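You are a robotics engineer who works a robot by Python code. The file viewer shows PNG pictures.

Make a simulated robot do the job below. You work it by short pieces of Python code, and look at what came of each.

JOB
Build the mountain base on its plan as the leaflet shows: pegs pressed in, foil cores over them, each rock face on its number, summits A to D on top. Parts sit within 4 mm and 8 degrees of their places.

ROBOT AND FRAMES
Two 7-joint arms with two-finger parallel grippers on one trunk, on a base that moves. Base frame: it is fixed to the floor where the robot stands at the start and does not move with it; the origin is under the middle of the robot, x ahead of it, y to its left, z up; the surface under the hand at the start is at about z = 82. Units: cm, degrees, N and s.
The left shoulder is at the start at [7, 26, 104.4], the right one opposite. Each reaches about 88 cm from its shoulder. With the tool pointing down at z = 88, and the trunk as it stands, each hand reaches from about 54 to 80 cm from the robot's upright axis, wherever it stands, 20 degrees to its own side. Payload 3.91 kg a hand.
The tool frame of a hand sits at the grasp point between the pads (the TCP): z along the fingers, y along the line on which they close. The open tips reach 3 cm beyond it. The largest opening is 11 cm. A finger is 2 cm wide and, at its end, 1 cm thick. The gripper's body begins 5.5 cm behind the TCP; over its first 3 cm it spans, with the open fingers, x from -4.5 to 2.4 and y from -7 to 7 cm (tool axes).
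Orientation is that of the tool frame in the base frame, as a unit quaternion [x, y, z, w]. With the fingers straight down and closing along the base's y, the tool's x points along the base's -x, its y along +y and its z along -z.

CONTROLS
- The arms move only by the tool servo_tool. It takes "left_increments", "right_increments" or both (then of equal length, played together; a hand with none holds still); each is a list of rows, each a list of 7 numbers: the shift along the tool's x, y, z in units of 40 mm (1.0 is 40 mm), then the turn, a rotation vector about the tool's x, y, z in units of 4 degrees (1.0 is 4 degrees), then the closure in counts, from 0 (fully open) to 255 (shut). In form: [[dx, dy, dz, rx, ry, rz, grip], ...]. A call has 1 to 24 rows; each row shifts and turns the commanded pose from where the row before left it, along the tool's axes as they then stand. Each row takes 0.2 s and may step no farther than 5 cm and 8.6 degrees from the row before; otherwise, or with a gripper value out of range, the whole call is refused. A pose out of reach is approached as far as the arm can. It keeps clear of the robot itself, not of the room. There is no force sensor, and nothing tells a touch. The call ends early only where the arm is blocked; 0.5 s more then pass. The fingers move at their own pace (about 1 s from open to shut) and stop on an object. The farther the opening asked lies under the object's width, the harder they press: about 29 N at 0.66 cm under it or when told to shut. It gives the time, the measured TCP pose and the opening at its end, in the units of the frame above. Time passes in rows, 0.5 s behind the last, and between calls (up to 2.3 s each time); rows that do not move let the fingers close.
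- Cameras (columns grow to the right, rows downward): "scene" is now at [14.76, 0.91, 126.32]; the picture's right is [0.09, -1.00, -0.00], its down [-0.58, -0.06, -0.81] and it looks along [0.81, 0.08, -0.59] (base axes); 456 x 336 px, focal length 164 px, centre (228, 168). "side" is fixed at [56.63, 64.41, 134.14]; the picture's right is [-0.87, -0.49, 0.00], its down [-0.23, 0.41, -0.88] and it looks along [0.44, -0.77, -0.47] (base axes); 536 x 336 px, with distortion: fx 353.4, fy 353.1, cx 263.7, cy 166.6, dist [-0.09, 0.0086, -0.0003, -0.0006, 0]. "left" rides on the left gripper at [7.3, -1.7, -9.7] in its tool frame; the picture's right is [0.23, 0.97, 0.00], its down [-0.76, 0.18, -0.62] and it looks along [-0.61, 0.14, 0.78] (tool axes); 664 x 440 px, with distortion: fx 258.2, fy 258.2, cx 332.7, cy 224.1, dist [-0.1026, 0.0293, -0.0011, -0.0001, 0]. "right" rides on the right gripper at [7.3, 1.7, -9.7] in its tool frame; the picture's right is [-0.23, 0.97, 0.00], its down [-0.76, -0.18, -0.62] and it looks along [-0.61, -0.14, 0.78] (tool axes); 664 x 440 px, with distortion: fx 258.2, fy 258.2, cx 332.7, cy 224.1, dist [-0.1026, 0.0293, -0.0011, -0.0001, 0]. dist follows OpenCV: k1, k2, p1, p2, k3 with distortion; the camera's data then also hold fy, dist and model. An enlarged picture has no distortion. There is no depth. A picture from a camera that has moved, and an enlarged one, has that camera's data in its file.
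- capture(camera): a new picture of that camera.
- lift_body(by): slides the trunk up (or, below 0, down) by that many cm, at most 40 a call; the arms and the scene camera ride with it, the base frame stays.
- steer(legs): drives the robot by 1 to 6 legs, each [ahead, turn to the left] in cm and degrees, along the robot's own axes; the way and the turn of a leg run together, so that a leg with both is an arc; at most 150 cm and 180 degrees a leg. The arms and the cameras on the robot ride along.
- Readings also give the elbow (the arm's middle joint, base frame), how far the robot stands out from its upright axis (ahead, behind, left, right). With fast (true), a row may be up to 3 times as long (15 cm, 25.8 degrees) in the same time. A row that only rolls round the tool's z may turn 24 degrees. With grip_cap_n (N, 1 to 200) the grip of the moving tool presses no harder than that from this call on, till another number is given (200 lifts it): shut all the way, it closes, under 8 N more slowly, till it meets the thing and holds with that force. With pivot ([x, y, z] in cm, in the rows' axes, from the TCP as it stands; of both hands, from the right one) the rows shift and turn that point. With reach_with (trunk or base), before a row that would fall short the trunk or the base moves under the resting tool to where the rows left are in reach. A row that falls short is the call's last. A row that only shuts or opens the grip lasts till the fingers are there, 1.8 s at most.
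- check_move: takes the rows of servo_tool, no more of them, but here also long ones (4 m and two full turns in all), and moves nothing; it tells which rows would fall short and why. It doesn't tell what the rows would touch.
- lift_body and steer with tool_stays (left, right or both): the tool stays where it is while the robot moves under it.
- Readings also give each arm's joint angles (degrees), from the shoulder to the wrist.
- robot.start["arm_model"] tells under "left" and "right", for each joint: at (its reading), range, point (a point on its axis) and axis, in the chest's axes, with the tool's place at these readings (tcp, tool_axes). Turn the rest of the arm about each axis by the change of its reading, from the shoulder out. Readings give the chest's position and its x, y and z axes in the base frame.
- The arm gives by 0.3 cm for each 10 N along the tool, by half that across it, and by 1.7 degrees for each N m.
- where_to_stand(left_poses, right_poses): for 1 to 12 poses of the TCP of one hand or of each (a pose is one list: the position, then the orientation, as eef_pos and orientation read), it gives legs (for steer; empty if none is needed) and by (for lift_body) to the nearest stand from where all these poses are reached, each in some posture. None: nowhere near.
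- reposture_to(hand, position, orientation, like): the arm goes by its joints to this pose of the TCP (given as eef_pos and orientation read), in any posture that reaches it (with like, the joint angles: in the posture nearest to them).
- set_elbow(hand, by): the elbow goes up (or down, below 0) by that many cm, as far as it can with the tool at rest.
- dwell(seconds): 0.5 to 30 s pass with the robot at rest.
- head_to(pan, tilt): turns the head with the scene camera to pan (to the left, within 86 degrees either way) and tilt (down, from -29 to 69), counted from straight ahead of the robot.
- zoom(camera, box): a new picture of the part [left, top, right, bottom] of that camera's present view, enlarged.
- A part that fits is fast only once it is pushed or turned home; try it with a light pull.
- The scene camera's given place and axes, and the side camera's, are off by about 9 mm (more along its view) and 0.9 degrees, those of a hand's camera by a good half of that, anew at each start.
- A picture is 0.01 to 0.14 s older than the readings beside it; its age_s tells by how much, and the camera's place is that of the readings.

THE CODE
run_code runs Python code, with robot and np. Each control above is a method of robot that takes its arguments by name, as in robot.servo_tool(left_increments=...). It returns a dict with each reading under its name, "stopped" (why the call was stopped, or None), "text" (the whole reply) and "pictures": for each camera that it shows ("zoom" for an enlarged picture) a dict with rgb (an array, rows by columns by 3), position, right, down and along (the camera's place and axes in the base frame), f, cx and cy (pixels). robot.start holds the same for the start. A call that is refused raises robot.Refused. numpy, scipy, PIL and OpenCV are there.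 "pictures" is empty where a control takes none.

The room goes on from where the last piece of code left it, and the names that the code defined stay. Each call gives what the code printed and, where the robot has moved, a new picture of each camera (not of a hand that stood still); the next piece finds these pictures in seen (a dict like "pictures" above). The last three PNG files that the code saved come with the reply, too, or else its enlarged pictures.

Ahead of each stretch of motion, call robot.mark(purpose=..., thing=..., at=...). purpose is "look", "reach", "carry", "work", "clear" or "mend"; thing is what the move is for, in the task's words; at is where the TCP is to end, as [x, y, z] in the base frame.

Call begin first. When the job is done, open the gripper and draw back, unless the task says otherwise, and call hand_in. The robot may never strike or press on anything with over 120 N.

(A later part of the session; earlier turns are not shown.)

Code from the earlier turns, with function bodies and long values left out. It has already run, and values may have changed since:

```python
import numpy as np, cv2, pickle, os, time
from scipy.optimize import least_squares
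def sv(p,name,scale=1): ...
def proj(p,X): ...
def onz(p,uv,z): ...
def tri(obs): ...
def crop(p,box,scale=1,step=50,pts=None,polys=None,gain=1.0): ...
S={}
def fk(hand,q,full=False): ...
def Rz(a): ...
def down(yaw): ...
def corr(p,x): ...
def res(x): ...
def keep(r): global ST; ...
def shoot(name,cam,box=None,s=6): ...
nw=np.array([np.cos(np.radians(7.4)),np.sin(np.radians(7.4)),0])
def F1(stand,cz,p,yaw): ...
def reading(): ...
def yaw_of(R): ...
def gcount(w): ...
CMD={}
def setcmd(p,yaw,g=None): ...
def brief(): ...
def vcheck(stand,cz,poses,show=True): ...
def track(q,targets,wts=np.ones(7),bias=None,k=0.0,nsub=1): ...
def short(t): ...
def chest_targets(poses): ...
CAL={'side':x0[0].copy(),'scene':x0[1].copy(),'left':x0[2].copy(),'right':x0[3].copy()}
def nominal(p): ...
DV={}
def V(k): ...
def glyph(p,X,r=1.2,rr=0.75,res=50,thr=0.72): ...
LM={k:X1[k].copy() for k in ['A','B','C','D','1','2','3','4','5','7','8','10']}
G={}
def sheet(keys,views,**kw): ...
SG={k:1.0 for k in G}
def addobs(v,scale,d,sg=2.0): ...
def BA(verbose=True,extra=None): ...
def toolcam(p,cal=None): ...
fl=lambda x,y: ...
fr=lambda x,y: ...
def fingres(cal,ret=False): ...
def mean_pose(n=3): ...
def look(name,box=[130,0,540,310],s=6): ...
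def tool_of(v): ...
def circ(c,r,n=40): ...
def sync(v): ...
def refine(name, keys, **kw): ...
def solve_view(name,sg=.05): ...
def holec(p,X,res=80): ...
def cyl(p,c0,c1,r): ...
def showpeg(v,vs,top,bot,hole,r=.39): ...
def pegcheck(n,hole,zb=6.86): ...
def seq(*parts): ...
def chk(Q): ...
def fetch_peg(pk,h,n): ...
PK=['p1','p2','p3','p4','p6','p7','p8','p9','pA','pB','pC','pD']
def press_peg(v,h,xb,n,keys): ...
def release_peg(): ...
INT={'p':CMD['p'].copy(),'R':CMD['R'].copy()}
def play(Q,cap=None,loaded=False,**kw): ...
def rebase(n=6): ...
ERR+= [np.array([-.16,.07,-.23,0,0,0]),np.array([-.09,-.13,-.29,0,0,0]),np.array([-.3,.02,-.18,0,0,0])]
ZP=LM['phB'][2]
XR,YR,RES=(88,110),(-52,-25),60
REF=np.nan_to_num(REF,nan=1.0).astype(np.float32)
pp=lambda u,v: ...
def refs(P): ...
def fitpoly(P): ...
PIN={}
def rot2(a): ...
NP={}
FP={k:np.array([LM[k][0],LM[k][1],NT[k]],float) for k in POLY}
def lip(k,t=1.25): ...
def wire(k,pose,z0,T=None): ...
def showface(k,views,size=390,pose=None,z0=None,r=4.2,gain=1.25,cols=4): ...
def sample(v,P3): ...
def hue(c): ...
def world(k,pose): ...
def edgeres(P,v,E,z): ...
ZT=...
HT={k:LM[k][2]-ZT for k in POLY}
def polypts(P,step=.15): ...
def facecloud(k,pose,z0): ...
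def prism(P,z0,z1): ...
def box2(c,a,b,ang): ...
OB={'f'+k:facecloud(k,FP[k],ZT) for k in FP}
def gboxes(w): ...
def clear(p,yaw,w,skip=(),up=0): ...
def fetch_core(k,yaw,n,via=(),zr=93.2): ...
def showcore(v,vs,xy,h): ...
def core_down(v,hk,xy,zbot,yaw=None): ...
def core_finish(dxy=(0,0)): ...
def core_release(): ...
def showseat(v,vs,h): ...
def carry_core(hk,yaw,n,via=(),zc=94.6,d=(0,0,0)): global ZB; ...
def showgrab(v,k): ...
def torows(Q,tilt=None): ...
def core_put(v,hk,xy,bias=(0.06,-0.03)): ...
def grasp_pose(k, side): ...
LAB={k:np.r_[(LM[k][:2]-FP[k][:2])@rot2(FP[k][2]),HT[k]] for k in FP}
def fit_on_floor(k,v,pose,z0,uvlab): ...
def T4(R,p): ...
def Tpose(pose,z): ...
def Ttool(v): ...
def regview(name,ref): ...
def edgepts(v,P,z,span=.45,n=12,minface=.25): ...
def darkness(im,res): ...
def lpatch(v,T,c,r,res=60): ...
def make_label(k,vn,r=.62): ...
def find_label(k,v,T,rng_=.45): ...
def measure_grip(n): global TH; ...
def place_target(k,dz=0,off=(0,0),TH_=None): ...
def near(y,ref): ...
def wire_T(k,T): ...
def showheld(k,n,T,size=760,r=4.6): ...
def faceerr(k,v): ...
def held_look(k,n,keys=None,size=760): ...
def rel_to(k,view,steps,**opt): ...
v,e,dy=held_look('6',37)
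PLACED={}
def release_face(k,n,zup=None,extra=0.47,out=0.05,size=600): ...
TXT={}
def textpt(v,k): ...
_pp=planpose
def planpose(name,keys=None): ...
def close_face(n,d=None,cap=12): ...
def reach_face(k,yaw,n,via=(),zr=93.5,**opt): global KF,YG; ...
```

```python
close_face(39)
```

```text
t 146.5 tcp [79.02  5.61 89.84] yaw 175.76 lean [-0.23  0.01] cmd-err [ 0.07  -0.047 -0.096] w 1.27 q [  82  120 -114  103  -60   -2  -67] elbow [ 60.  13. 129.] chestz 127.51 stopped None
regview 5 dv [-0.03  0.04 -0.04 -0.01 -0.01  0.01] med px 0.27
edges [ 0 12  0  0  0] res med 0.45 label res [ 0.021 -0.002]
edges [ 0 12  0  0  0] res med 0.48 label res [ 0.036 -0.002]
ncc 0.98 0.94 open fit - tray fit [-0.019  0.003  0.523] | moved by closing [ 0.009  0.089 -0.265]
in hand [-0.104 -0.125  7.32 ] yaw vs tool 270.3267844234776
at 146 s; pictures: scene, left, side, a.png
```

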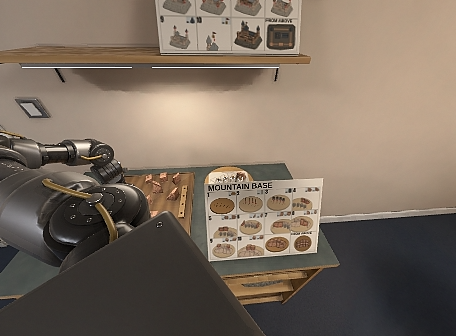

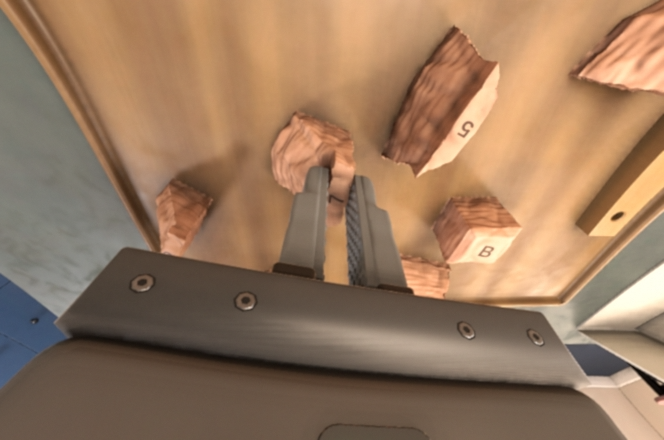

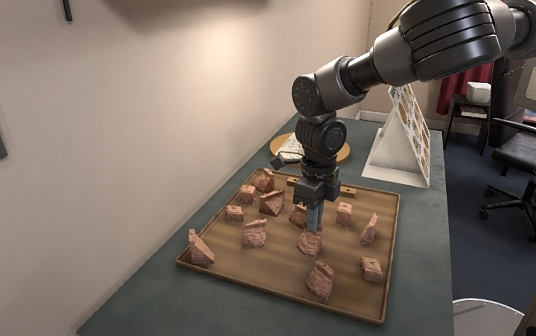

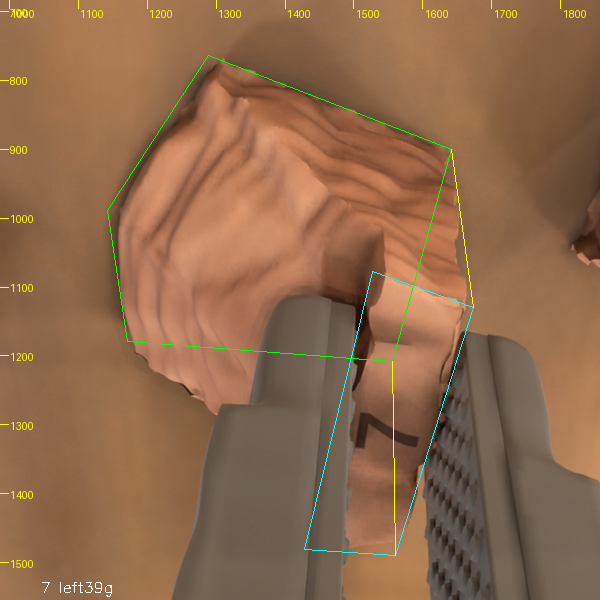

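```python
from scipy.spatial import cKDTree
def pathclear(Q,cloud,skip,w=1.3,start=0):
    names=[k for k in OB if k not in skip]; allp=np.vstack([OB[k] for k in names]); own=np.concatenate([[i]*len(OB[k]) for i,k in enumerate(names)]); tr=cKDTree(allp)
    fing=np.array([[x,s_*(w/2+t),z] for x in np.linspace(-1,1,9) for s_ in(-1,1) for t in (0,.5,1.05) for z in (3,2.5,2,1)])
    C=np.vstack([cloud[::3],fing]) if cloud is not None else fing
    P=np.vstack([np.r_[CMD['p'],CMD['yaw'],0],Q]); out=[]
    for a,b in zip(P[:-1],P[1:]):
        m=(9,'')
        for t in (.25,.5,.75,1):
            q=a+(b-a)*t; d,i=tr.query(C@down(q[3]).T+q[:3],distance_upper_bound=4)
            if d.min()<m[0]: m=(d.min(),names[own[i[d.argmin()]]])
        out.append(m)
    print('clearance',' '.join('%.1f%s'%(d,(':'+n) if d<1.5 else '') if d<9 else '-' for d,n in out)); return min(d for d,_ in out[start:])
def heldcloud(k): return facecloud(k,np.zeros(3),0)@TH[:3,:3].T+TH[:3,3]
def carry_face(k,yref,n,off,lift,via=(),zc=None,hov=1.35,minc=0.3,**opt):
    p=CMD['p']; t,y=place_target(k,hov,off); y=near(y,yref); zc=zc or lift
    dz=np.mean([e[2] for e in ERR[-1:]])*0
    robot.mark(purpose='carry',thing='rock face '+k,at=[float(x) for x in place_target(k)[0]])
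    o=dict(r=[1.5]+[4]*len(via)+[1.0],w=8.5,acc=1.3,vend=0.5,v=4.0); o.update(opt)
    Q=seq(('go',[(p[0],p[1],lift)]+list(via)+[(t[0],t[1],zc,y),tuple(t)],o))
    assert pathclear(Q,heldcloud(k),['f'+k])>minc
    play(chk(Q)); return held_look(k,n,size=600)
v,e,dy=carry_face('7',-268,40,(0.5,0.6),97.0,via=[(100,-25,97.6,-255)],zc=97.5)
```

```text
clearance 2.2 2.6 3.0 2.6 2.6 2.7 2.5 1.6 1.6 2.3 - - - 3.4 2.7 1.8 0.8:f6 0.7:coreC 0.6:pin7
19 rows ok
t 152.3 tcp [102.69 -39.5   92.34] yaw 91.13 lean [0.16 0.  ] cmd-err [-0.101  0.01  -0.122] w 1.27 q [  92   46 -118   56  -67   16 -120] elbow [ 85. -26. 127.] chestz 127.38 stopped None
left40 dv [ 0.04  0.02  0.03 -0.03  0.    0.  ] 1 2 3 4 A B C D MO UN BA SE  max 0.5
hole-pin [0.416 0.66  1.33 ] local [0.43 0.65] yaw -0.02 lean [-0.11  0.21] label px [ 1.2 -5. ] ncc 0.96
at 152 s; pictures: scene, left, side, a.png
```

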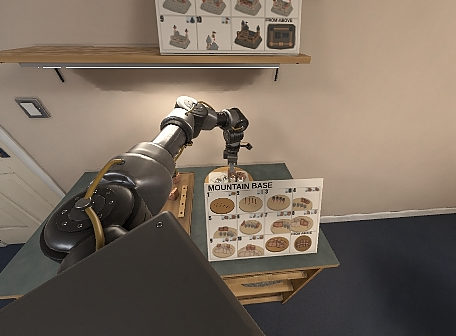

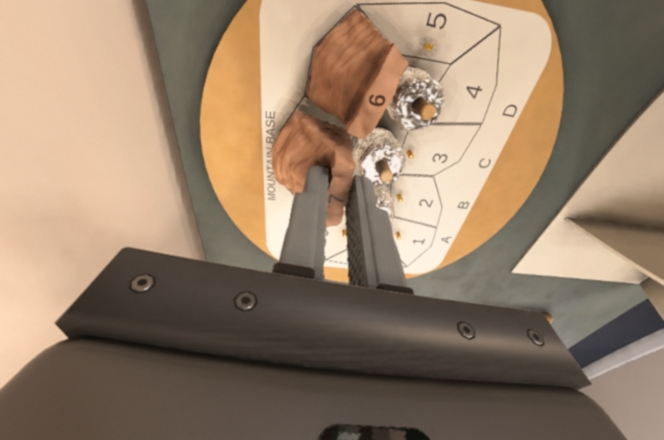

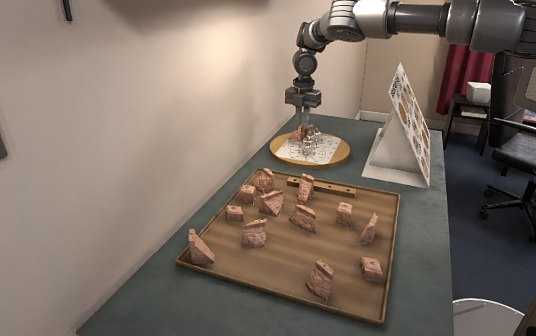

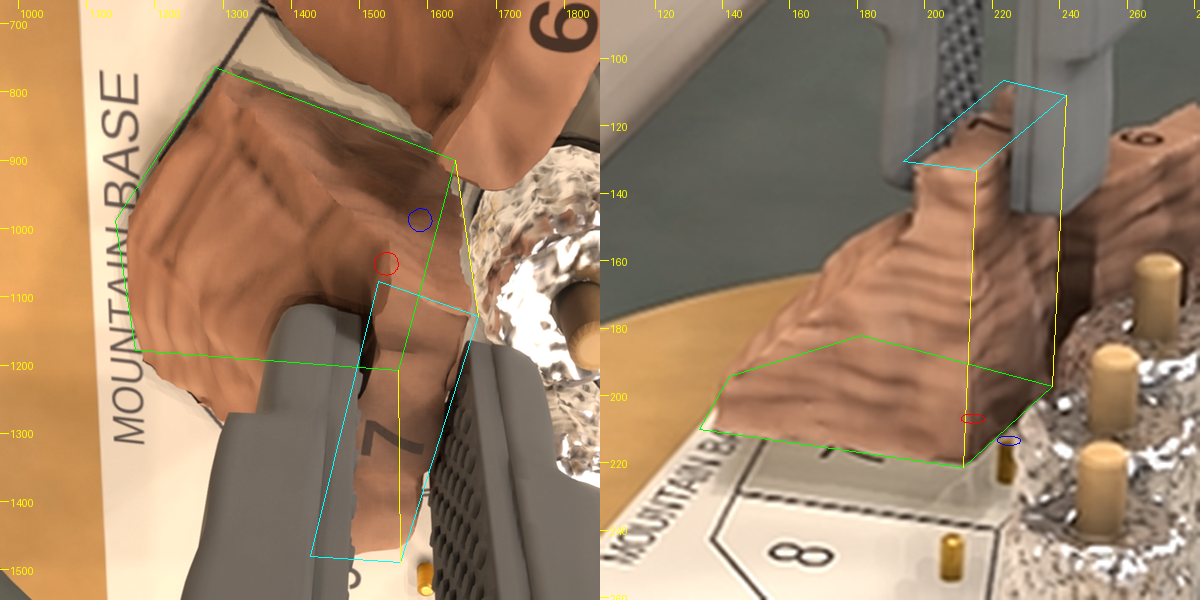

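```python
play(rel_to('7',v,[(1.1,(0.03,0.08)),(0.92,(0,0.03))],v=0.4,acc=0.2,vend=0.12,r=0.1))
v,e,dy=held_look('7',41,size=500)
```

```text
t 153.7 tcp [102.22 -40.12  91.84] yaw 91.05 lean [-0.08  0.08] cmd-err [-0.165  0.038 -0.212] w 1.27 q [  91   45 -118   56  -67   16 -120] elbow [ 85. -26. 126.] chestz 127.38 stopped None
left41 dv [ 0.01  0.01 -0.06  0.02  0.   -0.01] 1 2 3 4 A B C D MO UN AIN BA SE  max 0.3
hole-pin [-0.064 -0.041  0.836] local [-0.06 -0.04] yaw 0.02 lean [0.08 0.06] label px [ 1.2 -4.9] ncc 0.96
at 154 s; pictures: scene, left, side, a.png
```

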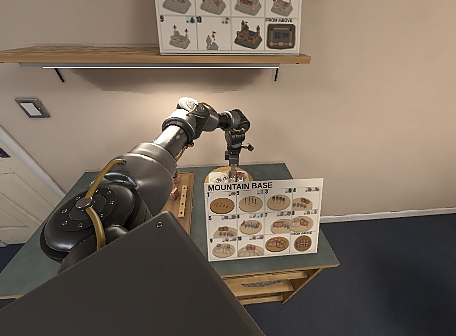

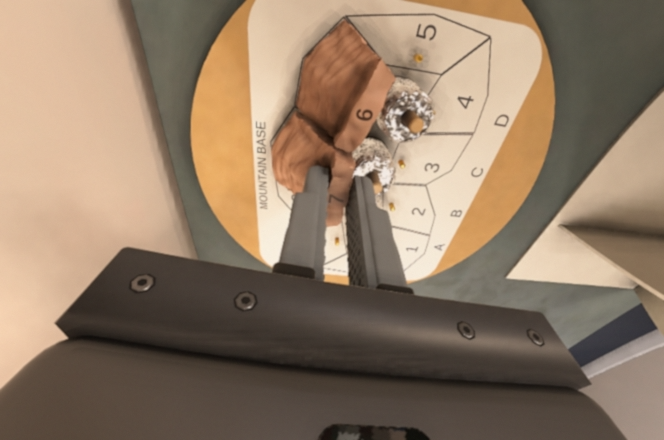

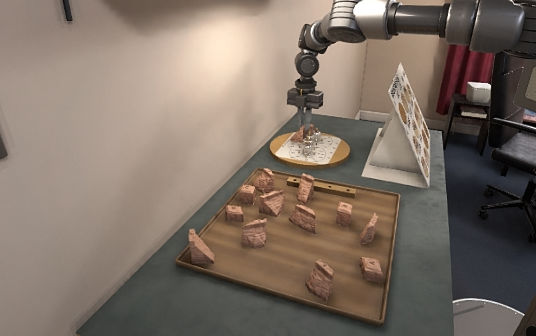

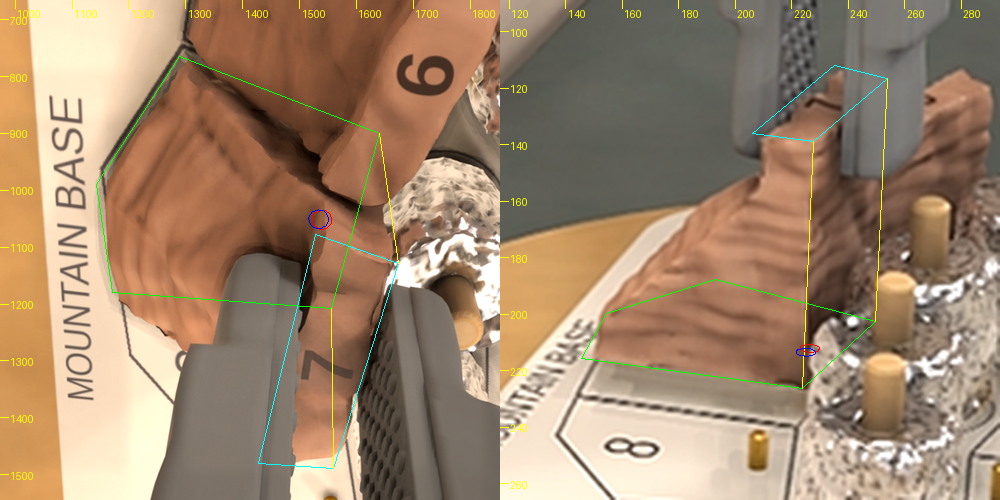

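```python
def seat(k,view,n,off=(0,0)):
    play(rel_to(k,view,[(0.65,off),(-0.15,off)],v=0.25,acc=0.15,r=0.05),loaded=True)
    v,e,dy=held_look(k,n,size=500); os.replace('a.png','b.png')
    T=Ttool(v)@TH; uv,q=find_label(k,v,T); sl=np.linalg.norm(uv-proj(v,T[:3,:3]@LAB[k]+T[:3,3])[0])
    assert e[2]<0.12 and sl<10 and abs(dy)<2.5,'not seated'
seat('7',v,42,(-0.01,0.0)); release_face('7',43)
```

```text
t 155.9 tcp [102.4  -40.04  91.23] yaw 91.13 lean [0.24 0.08] cmd-err [-0.049  0.096  0.164] w 1.27 q [  90   45 -118   56  -66   15 -120] elbow [ 85. -26. 126.] chestz 127.38 stopped None
left42 dv [-0.   -0.06 -0.    0.02 -0.02  0.04] 1 2 3 4 A B C D MO UN AIN BA SE  max 0.3
hole-pin [ 0.095  0.039 -0.011] local [0.1  0.04] yaw 0.06 lean [-0.32  0.08] label px [ 1.2 -4.9] ncc 0.96
t 158.4 tcp [102.41 -40.33  94.17] yaw 91.13 lean [ 0.08 -0.08] cmd-err [-0.089 -0.195 -0.03 ] w 2.25 q [  93   46 -118   58  -69   15 -120] elbow [ 85. -25. 128.] chestz 127.38 stopped None
left43 dv [ 0.1   0.04  0.06 -0.01  0.01  0.01] 2 3 4 A B C D MO UN AIN BA SE  max 0.3
label off its place [ 0.093 -0.016] ncc 0.98
at 158 s; pictures: scene, left, side, b.png, a.png
```

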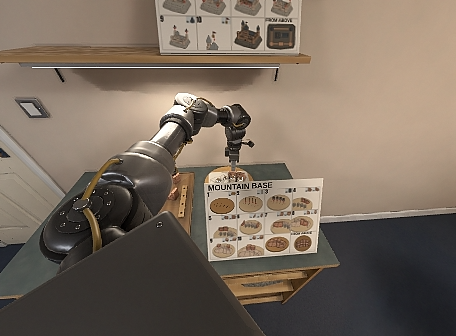

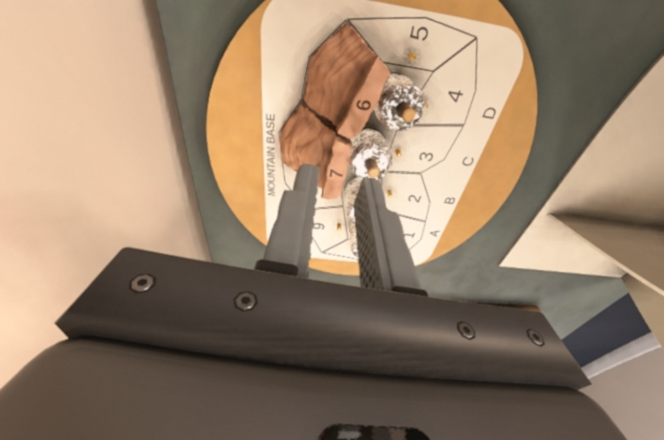

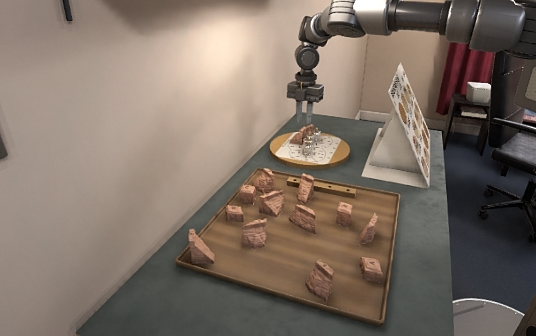

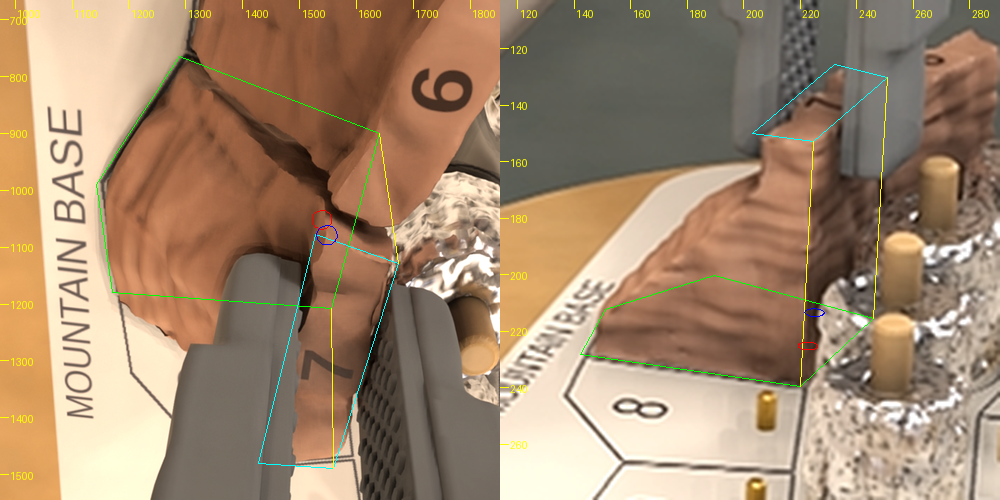

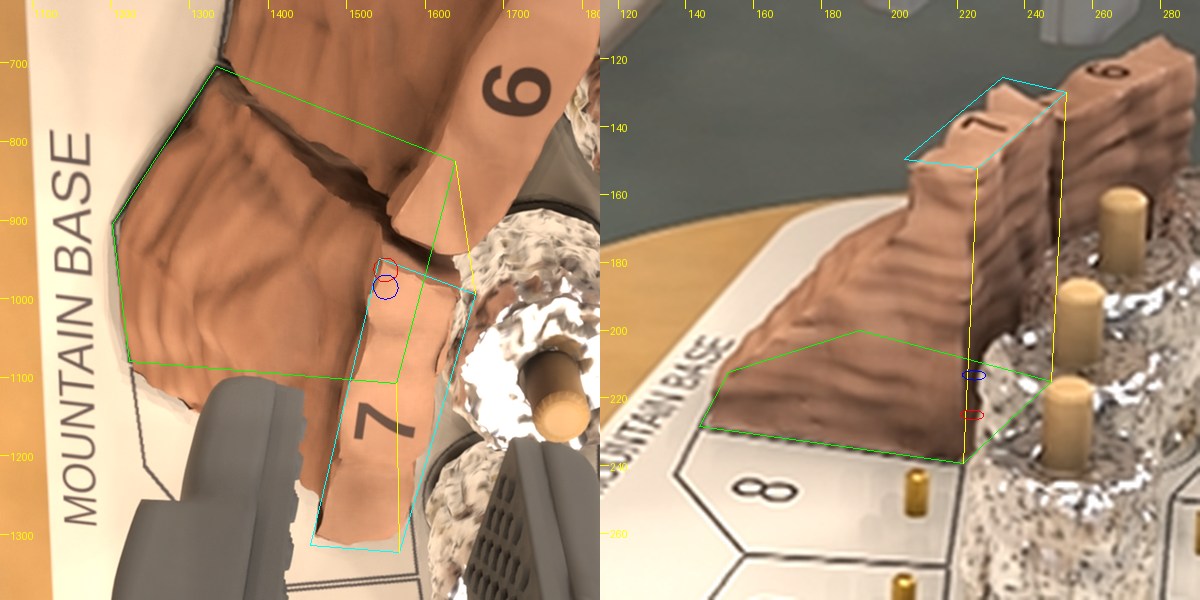

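```python
shoot('sideW','side',[30,0,110,50])
a=crop(S['sideW'],[0,0,560,340],1.4,50); b=crop(S['scene1'],[280,420,420,560],3.4,20)
v=V('side2'); st=S['left2']; pt,Rt=tool_of(V('left2'))
def boxw(lo,hi):
    c=np.array([[x,y,z] for x in(lo[0],hi[0]) for y in(lo[1],hi[1]) for z in(lo[2],hi[2])]); return [c[[0,1,3,2,0,4,5,7,6,4]],c[[1,5]],c[[3,7]],c[[2,6]]]
pl=[(proj(v,w@Rt.T+pt),(0,255,0)) for w in boxw([-4.5,-7,-8.5],[2.4,7,-5.5])]+[(proj(v,w@Rt.T+pt),(0,255,255)) for w in boxw([-4.5,-6,-12],[2.4,6,-8.5])]
c=crop(v,[0,0,1050,800],1,100,polys=pl,gain=1.6)
sv(np.hstack([a[:476],b[:476]]),'a.png'); sv(c,'b.png')
```

```text
Traceback (most recent call last):
  File "code86", line 9, in <module>
    sv(np.hstack([a[:476],b[:476]]),'a.png'); sv(c,'b.png')
       ~~~~~~~~~^^^^^^^^^^^^^^^^^^^
ValueError: all the input array dimensions except for the concatenation axis must match exactly, but along dimension 0, the array at index 0 has size 475 and the array at index 1 has size 476
at 158 s; pictures: 1935_zoom.png
```

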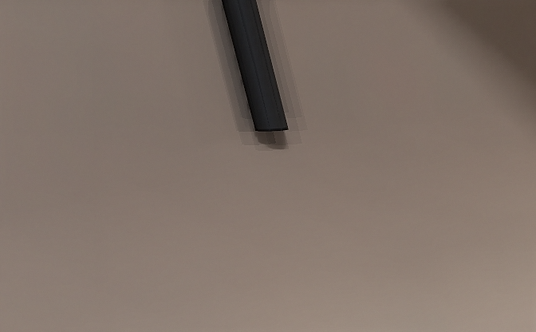

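```python
sv(np.hstack([a[:470],b[:470]]),'a.png'); sv(c,'b.png')
X,e=tri([(V('sideW'),(271,130)),(V('scene1'),(287/.85,449/.85))]); print(X,e,X@nw, LM['tBL']@nw, LM['tBR']@nw)
```

```text
[108.63   31.523 129.977] [0.06 0.06] 111.7850820574715 110.18995494293185 109.58123647577278
at 158 s; pictures: a.png, b.png
```

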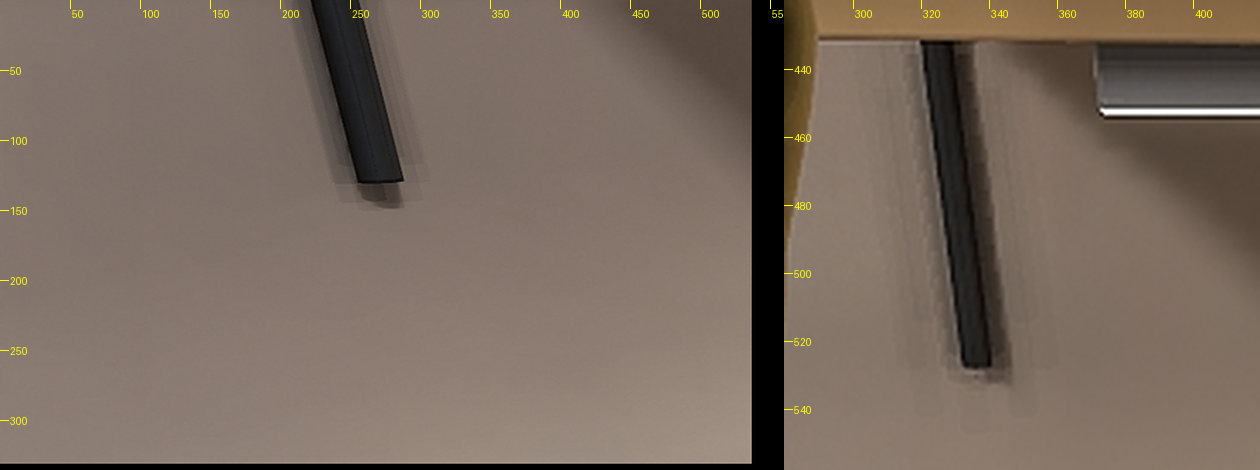

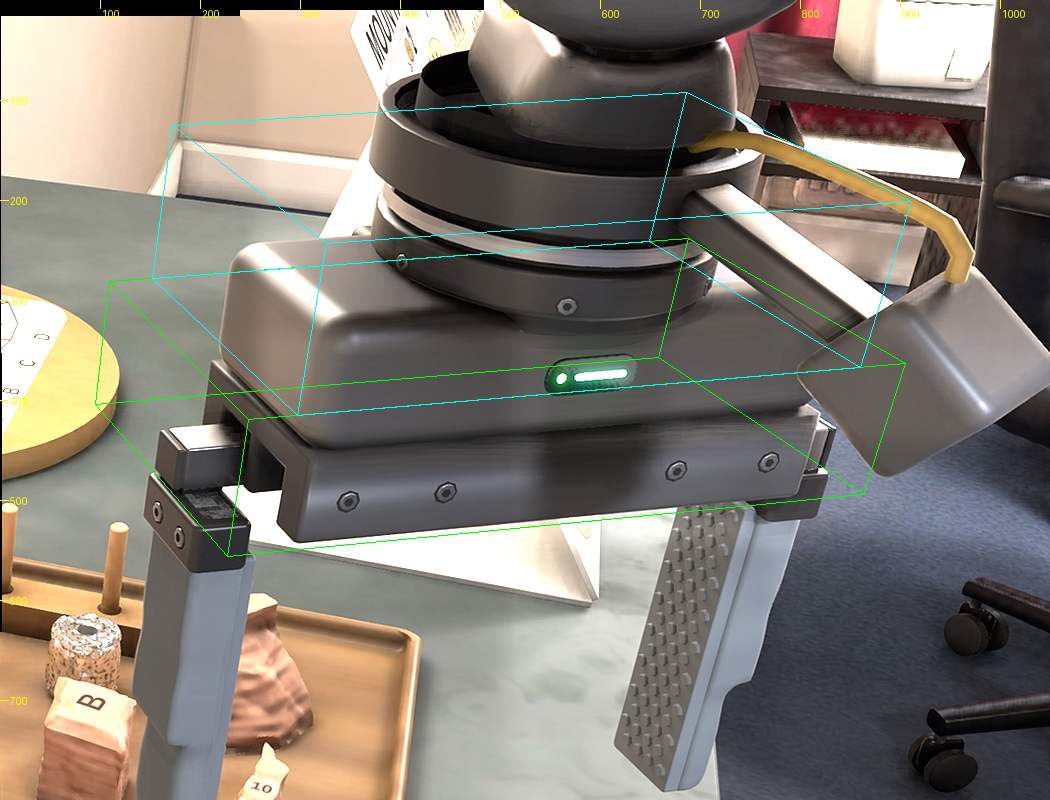

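```python
def basepose():
    c=np.array(ST['chest position']); return c[0],c[1],np.degrees(np.arctan2(ST['chest axes'][0][1],ST['chest axes'][0][0]))
bx,by,bh=basepose(); print(bx,by,bh); q=np.array(ST['left_joint angles']); p=reading()[0]
tg=chest_targets([((bx,by,h),127.4,p,CMD['yaw']) for h in np.linspace(bh,-82,40)]); o=track(q,tg)
for i in (0,13,26,39):
    Rb=Rz(np.linspace(bh,-82,40)[i]); print(o[i][0].round(0),round(o[i][1],2),(fk('left',o[i][0],True)[2][3]@Rb.T+[bx,by,127.4]).round(0))
for L in (26,30,34):
    stand=(bx-L*np.cos(np.radians(-82)),by-L*np.sin(np.radians(-82)),-82); g8,_=grasp_pose('8',1); ph=p+[stand[0]-bx,stand[1]-by,0]
    print(L,np.round(stand,1),ph,short(vcheck(stand,127.4,[tuple(ph)+(-268.6,),(g8[0],g8[1],95,-231),tuple(g8)+(-231,),(g8[0],g8[1],98,-231),(97,0,98,-120)])), [(a.round(0),b[3].round(0)) for a,b in F1(stand,127.4,g8,-231)][1:4:2])
```

```text
23.7 -36.15 -45.498352532347454
[  93.   46. -118.   57.  -69.   15. -120.] 0.0 [ 85. -25. 128.]
[  97.   69. -118.   71.  -71.    9. -117.] 0.0 [ 87. -24. 128.]
[ 102.   90. -117.   77.  -75.    3. -121.] 0.0 [ 87. -23. 127.]
[ 102.  110. -109.   76.  -82.   -2. -130.] 0.0 [ 85. -25. 124.]
26 [ 20.1 -10.4 -82. ] [ 98.791 -14.583  94.17 ] ok []
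30 [ 19.5  -6.4 -82. ] [ 98.235 -10.622  94.17 ] ok [(array([  90.,  120., -137.,   40.,  -55.,   34., -128.]), array([ 77.,  12., 125.]))]
34 [ 19.   -2.5 -82. ] [97.678 -6.661 94.17 ] ok [(array([  97.,  121., -122.,   39.,  -70.,   17., -137.]), array([ 77.,  16., 124.])), (array([  78.,  119., -137.,   55.,  -40.,   35., -109.]), array([ 77.,  15., 129.]))]
at 158 s; pictures: scene, side
```

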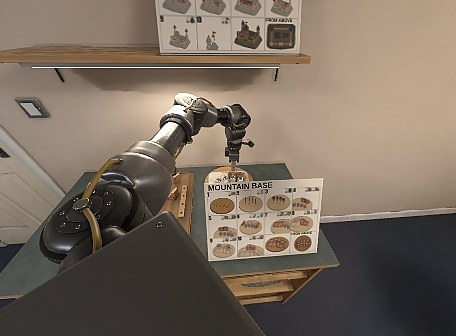

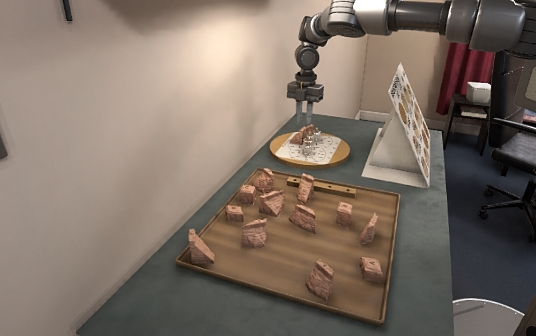

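```python
def after_steer():
    p,R=reading(); y=near(yaw_of(R),CMD['yaw']); setcmd(p,y); CMD['R']=R; INT['p']=p.copy(); INT['R']=R.copy(); ERR[:]=[np.zeros(6)]; print('base',np.round(basepose(),1)); brief()
g8,_=grasp_pose('8',1)
robot.mark(purpose='reach',thing='rock face 8',at=[float(x) for x in g8])
r=keep(robot.steer(legs=[[0,-36.5]],tool_stays='left')); print(r['text'].split('\n')[-1]); after_steer()
assert abs(basepose()[2]+82)<2.5
r=keep(robot.steer(legs=[[-33,0]])); print(r['text'].split('\n')[-1]); after_steer()
v=look('left44',[60,0,620,300]); sv(crop(v,[0,0,3600,1950],0.4,200),'a.png')
```

```text
head pan, tilt: [48.0, 39.9]
base [ 23.7 -36.2 -82.2]
t 164.7 tcp [102.4  -40.55  94.21] yaw 90.81 lean [0.16 0.  ] cmd-err [0. 0. 0.] w 2.25 q [ 101  110 -109   76  -81   -2 -130] elbow [ 85. -25. 125.] chestz 127.41 stopped None
head pan, tilt: [48.0, 39.9]
base [ 19.1  -3.2 -82.2]
t 167.3 tcp [97.9  -7.77 94.12] yaw 90.81 lean [ 0.08 -0.08] cmd-err [0. 0. 0.] w 2.25 q [ 102  110 -109   76  -81   -2 -130] elbow [ 81.   8. 124.] chestz 127.41 stopped None
at 167 s; pictures: scene, right, left, side, a.png
```

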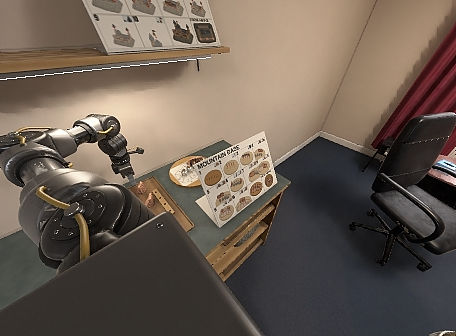

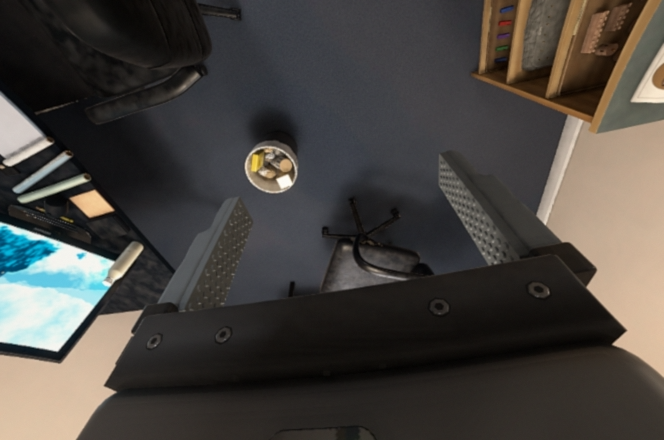

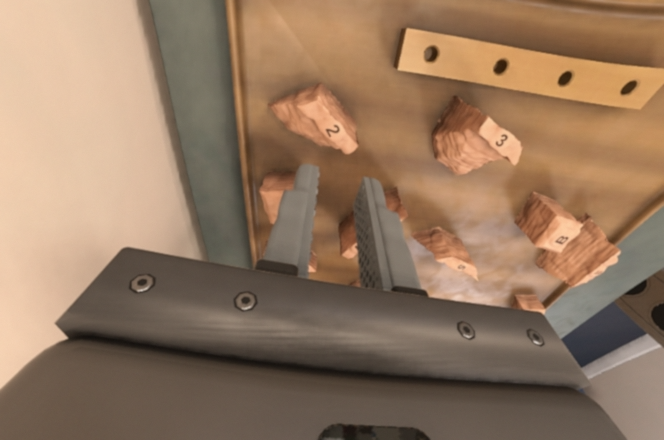

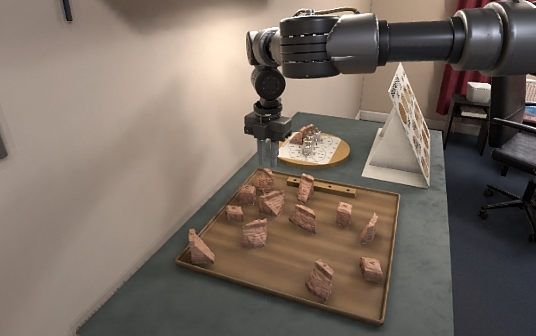

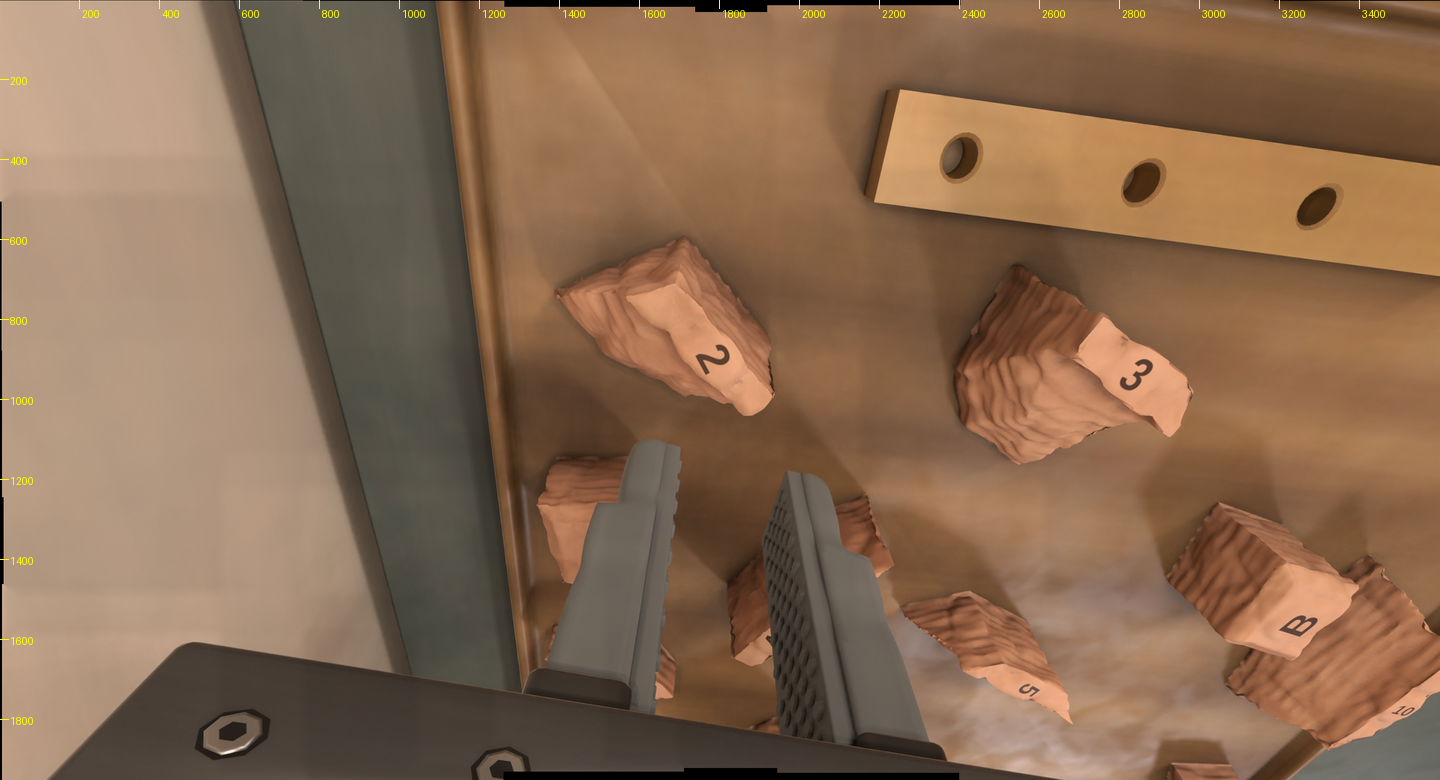

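```python
k='8'; p,y=grasp_pose(k,1); YG=y+180*round((-231-y)/180); KF=k
play(chk(seq(('go',[(p[0]-.3,p[1]-4,94.5,YG),(p[0],p[1],94.2,YG),(p[0],p[1],92.4)],dict(r=1.2,vend=0.5)))))
name='left45a'; v=look(name,[100,0,560,300]); uv,q=find_label(k,v,Tpose(FP[k],ZT)); print(q,onz(v,uv,ZT+HT[k])-LM[k],tool_of(v)[0]-p)
sv(showface(k,[name],size=700,r=4.5,cols=1),'a.png')
```

```text
12 rows ok
t 170.2 tcp [99.05 21.8  92.5 ] yaw 129.18 lean [ 0. -0.] cmd-err [ 0.101 -0.2    0.1  ] w 2.25 q [  87  122 -124   46  -63   25 -129] elbow [ 77.  15. 127.] chestz 127.44 stopped None
0.9138141 [[0.002 0.008 0.   ]] [ 0.086 -0.076  1.94 ]
at 170 s; pictures: scene, left, side, a.png
```

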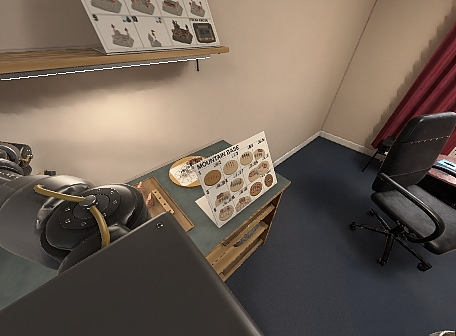

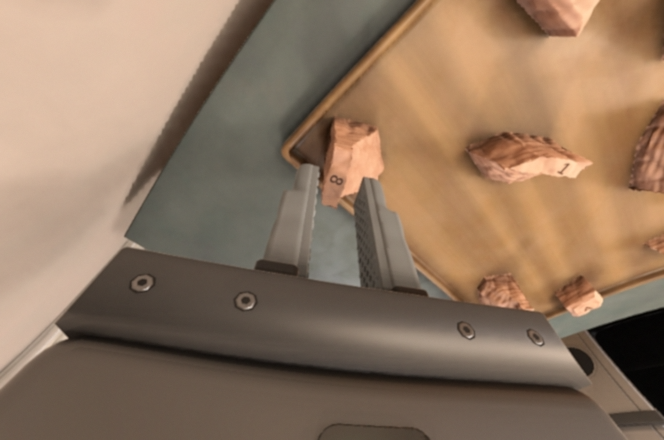

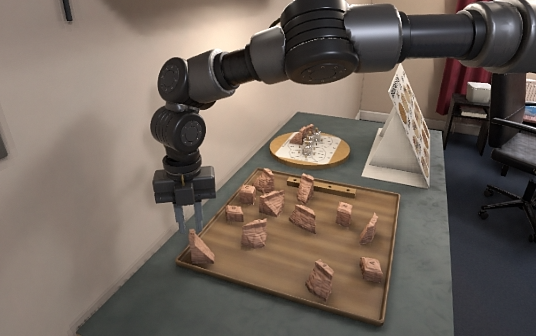

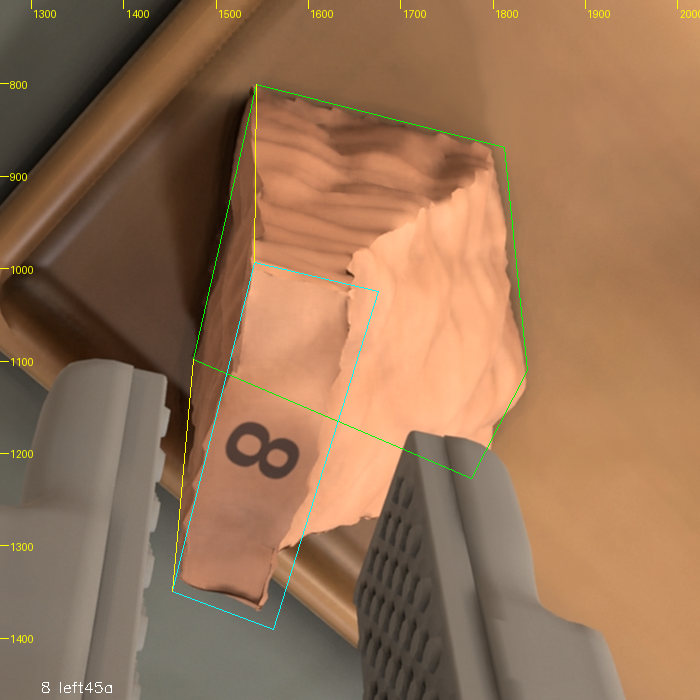

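```python
G['8','left45a']=uv; make_label('8','left45a')
d=p-tool_of(v)[0]; play(seq(('go',[tuple(CMD['p']+d*[.6,.6,1])],dict(v=1,acc=.5))))
name='left45o'; v=look(name,[100,0,560,300]); uv,q=find_label(k,v,Tpose(FP[k],ZT)); G[k,name]=uv; SG[k,name]=1.0; v=solve_view(name); pt,Rt=tool_of(v); print((p-pt)@Rt)
assert abs(((p-pt)@Rt)[1])<0.2
close_face(45)
```

```text
t 171.2 tcp [98.97 21.91 90.47] yaw 129.18 lean [-0.1   0.05] cmd-err [ 0.073 -0.135  0.01 ] w 2.25 q [  91  121 -129   44  -61   26 -129] elbow [ 77.  15. 125.] chestz 127.43 stopped None
left45o dv [ 0.01  0.05  0.   -0.01  0.    0.  ] res {'8': 0.4}
[-0.049  0.018 -0.03 ]
t 172.8 tcp [99.08 21.88 90.57] yaw 129.18 lean [-0.1   0.05] cmd-err [ 0.183 -0.165  0.11 ] w 1.24 q [  91  121 -129   43  -61   26 -129] elbow [ 77.  15. 125.] chestz 127.43 stopped None
regview 5 dv [-0.03 -0.01  0.07  0.   -0.02 -0.01] med px 0.43
edges [ 0  0  0  0 12] res med 0.49 label res [ 0.009 -0.046]
edges [ 0  0  0  0 12] res med 0.66 label res [ 0.012 -0.022]
ncc 0.99 0.96 open fit - tray fit [-0.006  0.045 -0.059] | moved by closing [ 0.027 -0.02  -0.298]
in hand [-0.07   0.113  7.991] yaw vs tool 89.57454364827265
at 173 s; pictures: scene, left, side, a.png
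```

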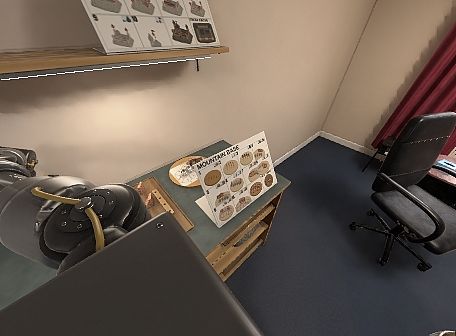

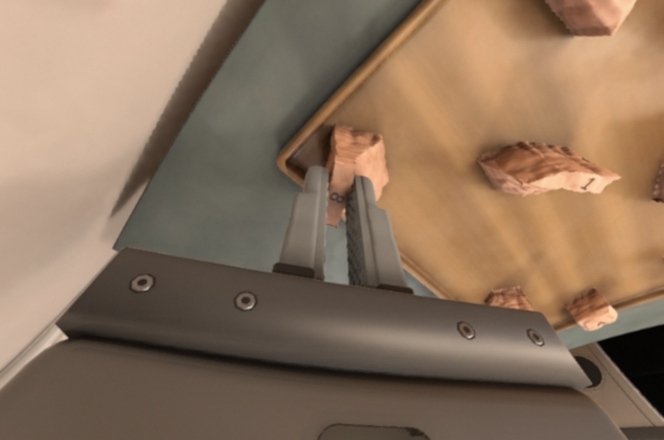

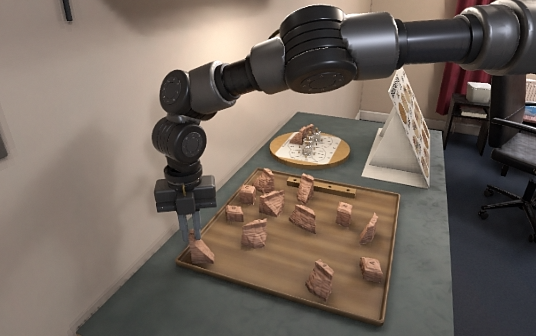

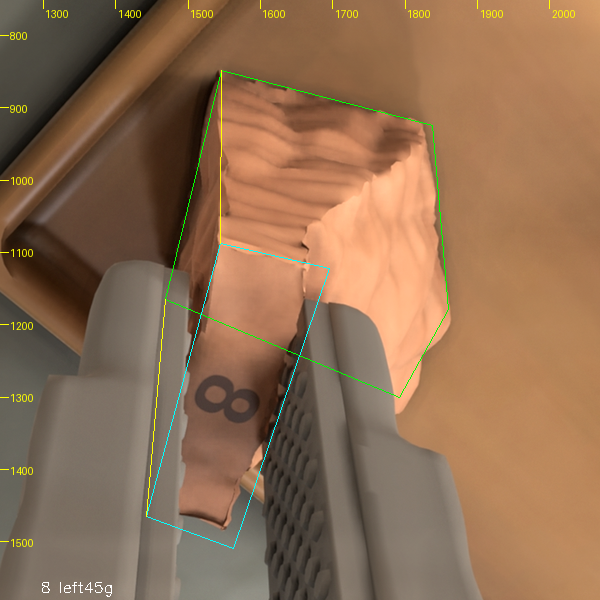

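```python
t,y=place_target('8',0,(0.5,0.6)); y=near(y,-69); hd=np.radians(basepose()[2]); pre=t[:2]-33*np.array([np.cos(hd),np.sin(hd)]); print(t,y,pre)
robot.mark(purpose='carry',thing='rock face 8',at=[float(x) for x in place_target('8')[0]])
p=CMD['p']; Q=seq(('go',[(p[0],p[1],93.5),(95,15,98.3,-195),(pre[0],pre[1],98.5,y)],dict(r=[1.5,4],w=8.5,acc=1.4,v=4)))
print('max u',max((q[:3]@nw) for q in Q if -215<q[3]<-130))
assert pathclear(Q,heldcloud('8'),['f8'])>1
play(chk(Q))
r=keep(robot.steer(legs=[[33,0]])); print(r['text'].split('\n')[-1]); after_steer()
v,e,dy=held_look('8',46,size=600)
```

```text
[101.699 -35.066  91.783] -68.5273506043993 [97.228 -2.37 ]
max u 98.17323905426377
clearance - - 4.0 2.1 1.7 1.9 2.4 2.8 3.1 3.3 3.7 3.3 3.2 3.2 3.1 3.0 3.0 3.1 3.2 3.2 3.3 3.4
22 rows ok
t 177.7 tcp [97.41 -2.51 98.43] yaw -68.40 lean [ 0.03 -0.16] cmd-err [ 0.182 -0.14  -0.07 ] w 1.24 q [ 67 117 -91  85 -68  12  74] elbow [ 79.  11. 133.] chestz 127.25 stopped None
head pan, tilt: [48.0, 39.9]
base [ 23.8 -36.  -82.1]
t 180.6 tcp [101.89 -35.07  98.51] yaw -68.24 lean [-0.19  0.13] cmd-err [0. 0. 0.] w 1.24 q [ 66 116 -91  85 -68  12  74] elbow [ 84. -22. 133.] chestz 127.37 stopped None
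left46 dv [ 0.03 -0.05  0.01  0.01  0.01  0.01] 1 2 3 4 9 A B C D  max 0.3
hole-pin [0.377 0.794 6.71 ] local [0.64 0.61] yaw 0.17 lean [ 0.14 -0.25] label px [ 1.3 -2.9] ncc 0.99
at 181 s; pictures: scene, right, left, side, a.png
```

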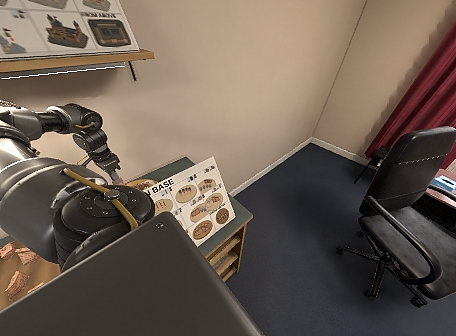

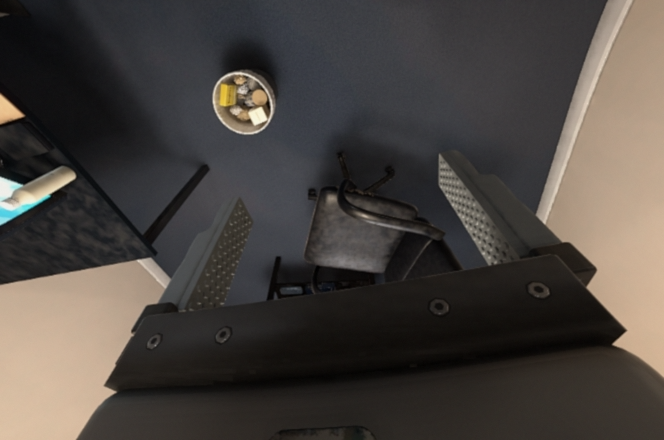

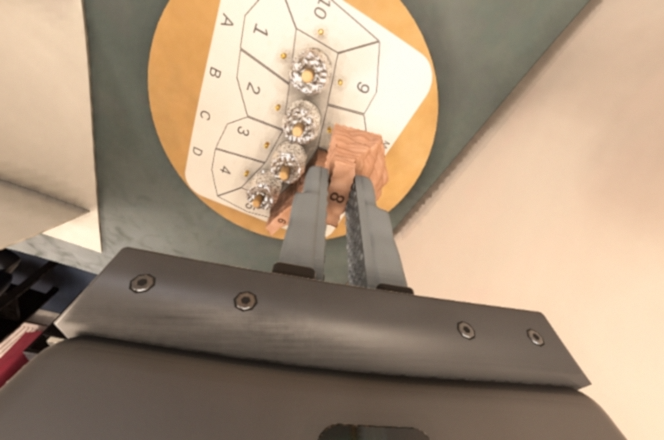

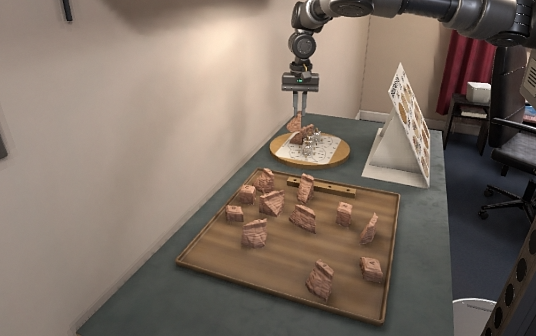

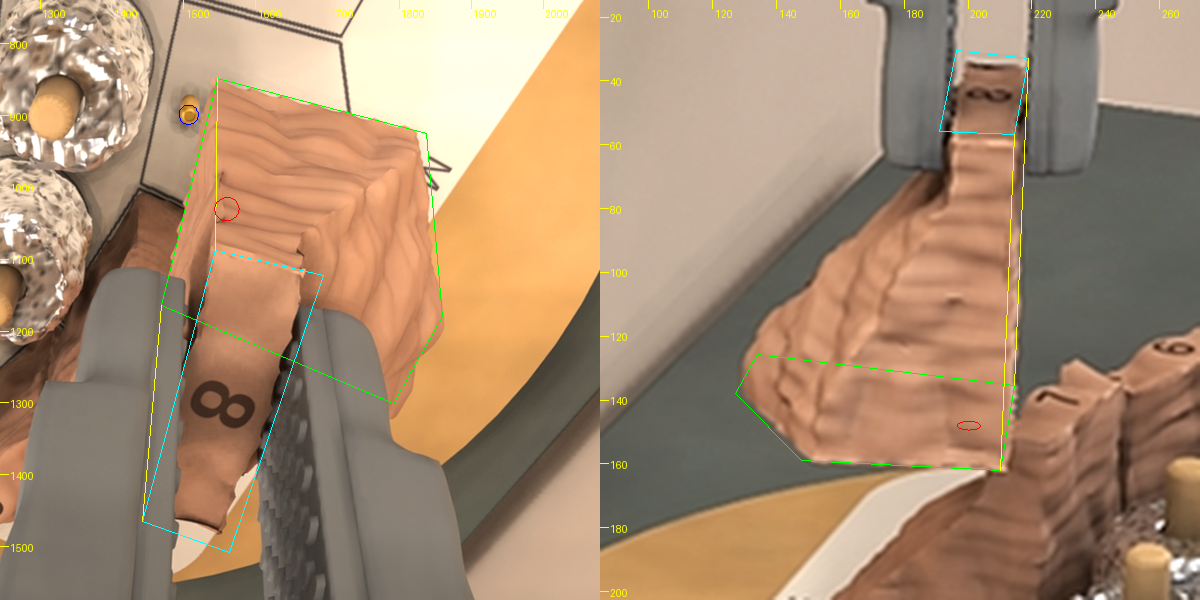

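```python
Q=rel_to('8',v,[(1.4,(0.4,0.5))],v=1.6,acc=0.7,vend=0.4); assert pathclear(Q,heldcloud('8'),['f8'])>.3
play(chk(Q)); v,e,dy=held_look('8',47,size=500)
play(rel_to('8',v,[(1.1,(0.08,0.1)),(0.95,(0.03,0.05))],v=0.4,acc=0.2,vend=0.12,r=0.1))
v,e,dy=held_look('8',48,size=600)
```

```text
clearance 1.0:f7 0.8:f7 0.7:f7 0.7:coreB 0.7:coreB 0.6:coreB
6 rows ok
t 182.4 tcp [101.8  -35.25  93.21] yaw -68.24 lean [-0.22 -0.13] cmd-err [ 0.092 -0.025  0.011] w 1.24 q [  70  113 -103   83  -59   12   76] elbow [ 84. -23. 131.] chestz 127.36 stopped None
left47 dv [-0.   -0.04  0.08 -0.01 -0.04  0.06] 1 2 3 4 9 A B C D MO  max 0.4
hole-pin [0.256 0.592 1.386] local [0.45 0.46] yaw 0.19 lean [ 0.18 -0.05] label px [ 1.2 -2.9] ncc 0.99
t 183.7 tcp [101.52 -35.77  92.75] yaw -68.65 lean [-0.06 -0.09] cmd-err [ 0.057 -0.039 -0.013] w 1.24 q [  70  113 -104   84  -59   11   77] elbow [ 85. -24. 130.] chestz 127.36 stopped None
left48 dv [ 0.   -0.02  0.05  0.   -0.02  0.05] 1 2 3 4 9 A B C D MO UN AIN  max 0.3
hole-pin [0.038 0.101 0.897] local [0.07 0.08] yaw -0.17 lean [ 0.15 -0.13] label px [ 1.3 -2.9] ncc 0.99
at 184 s; pictures: scene, left, side, a.png
```

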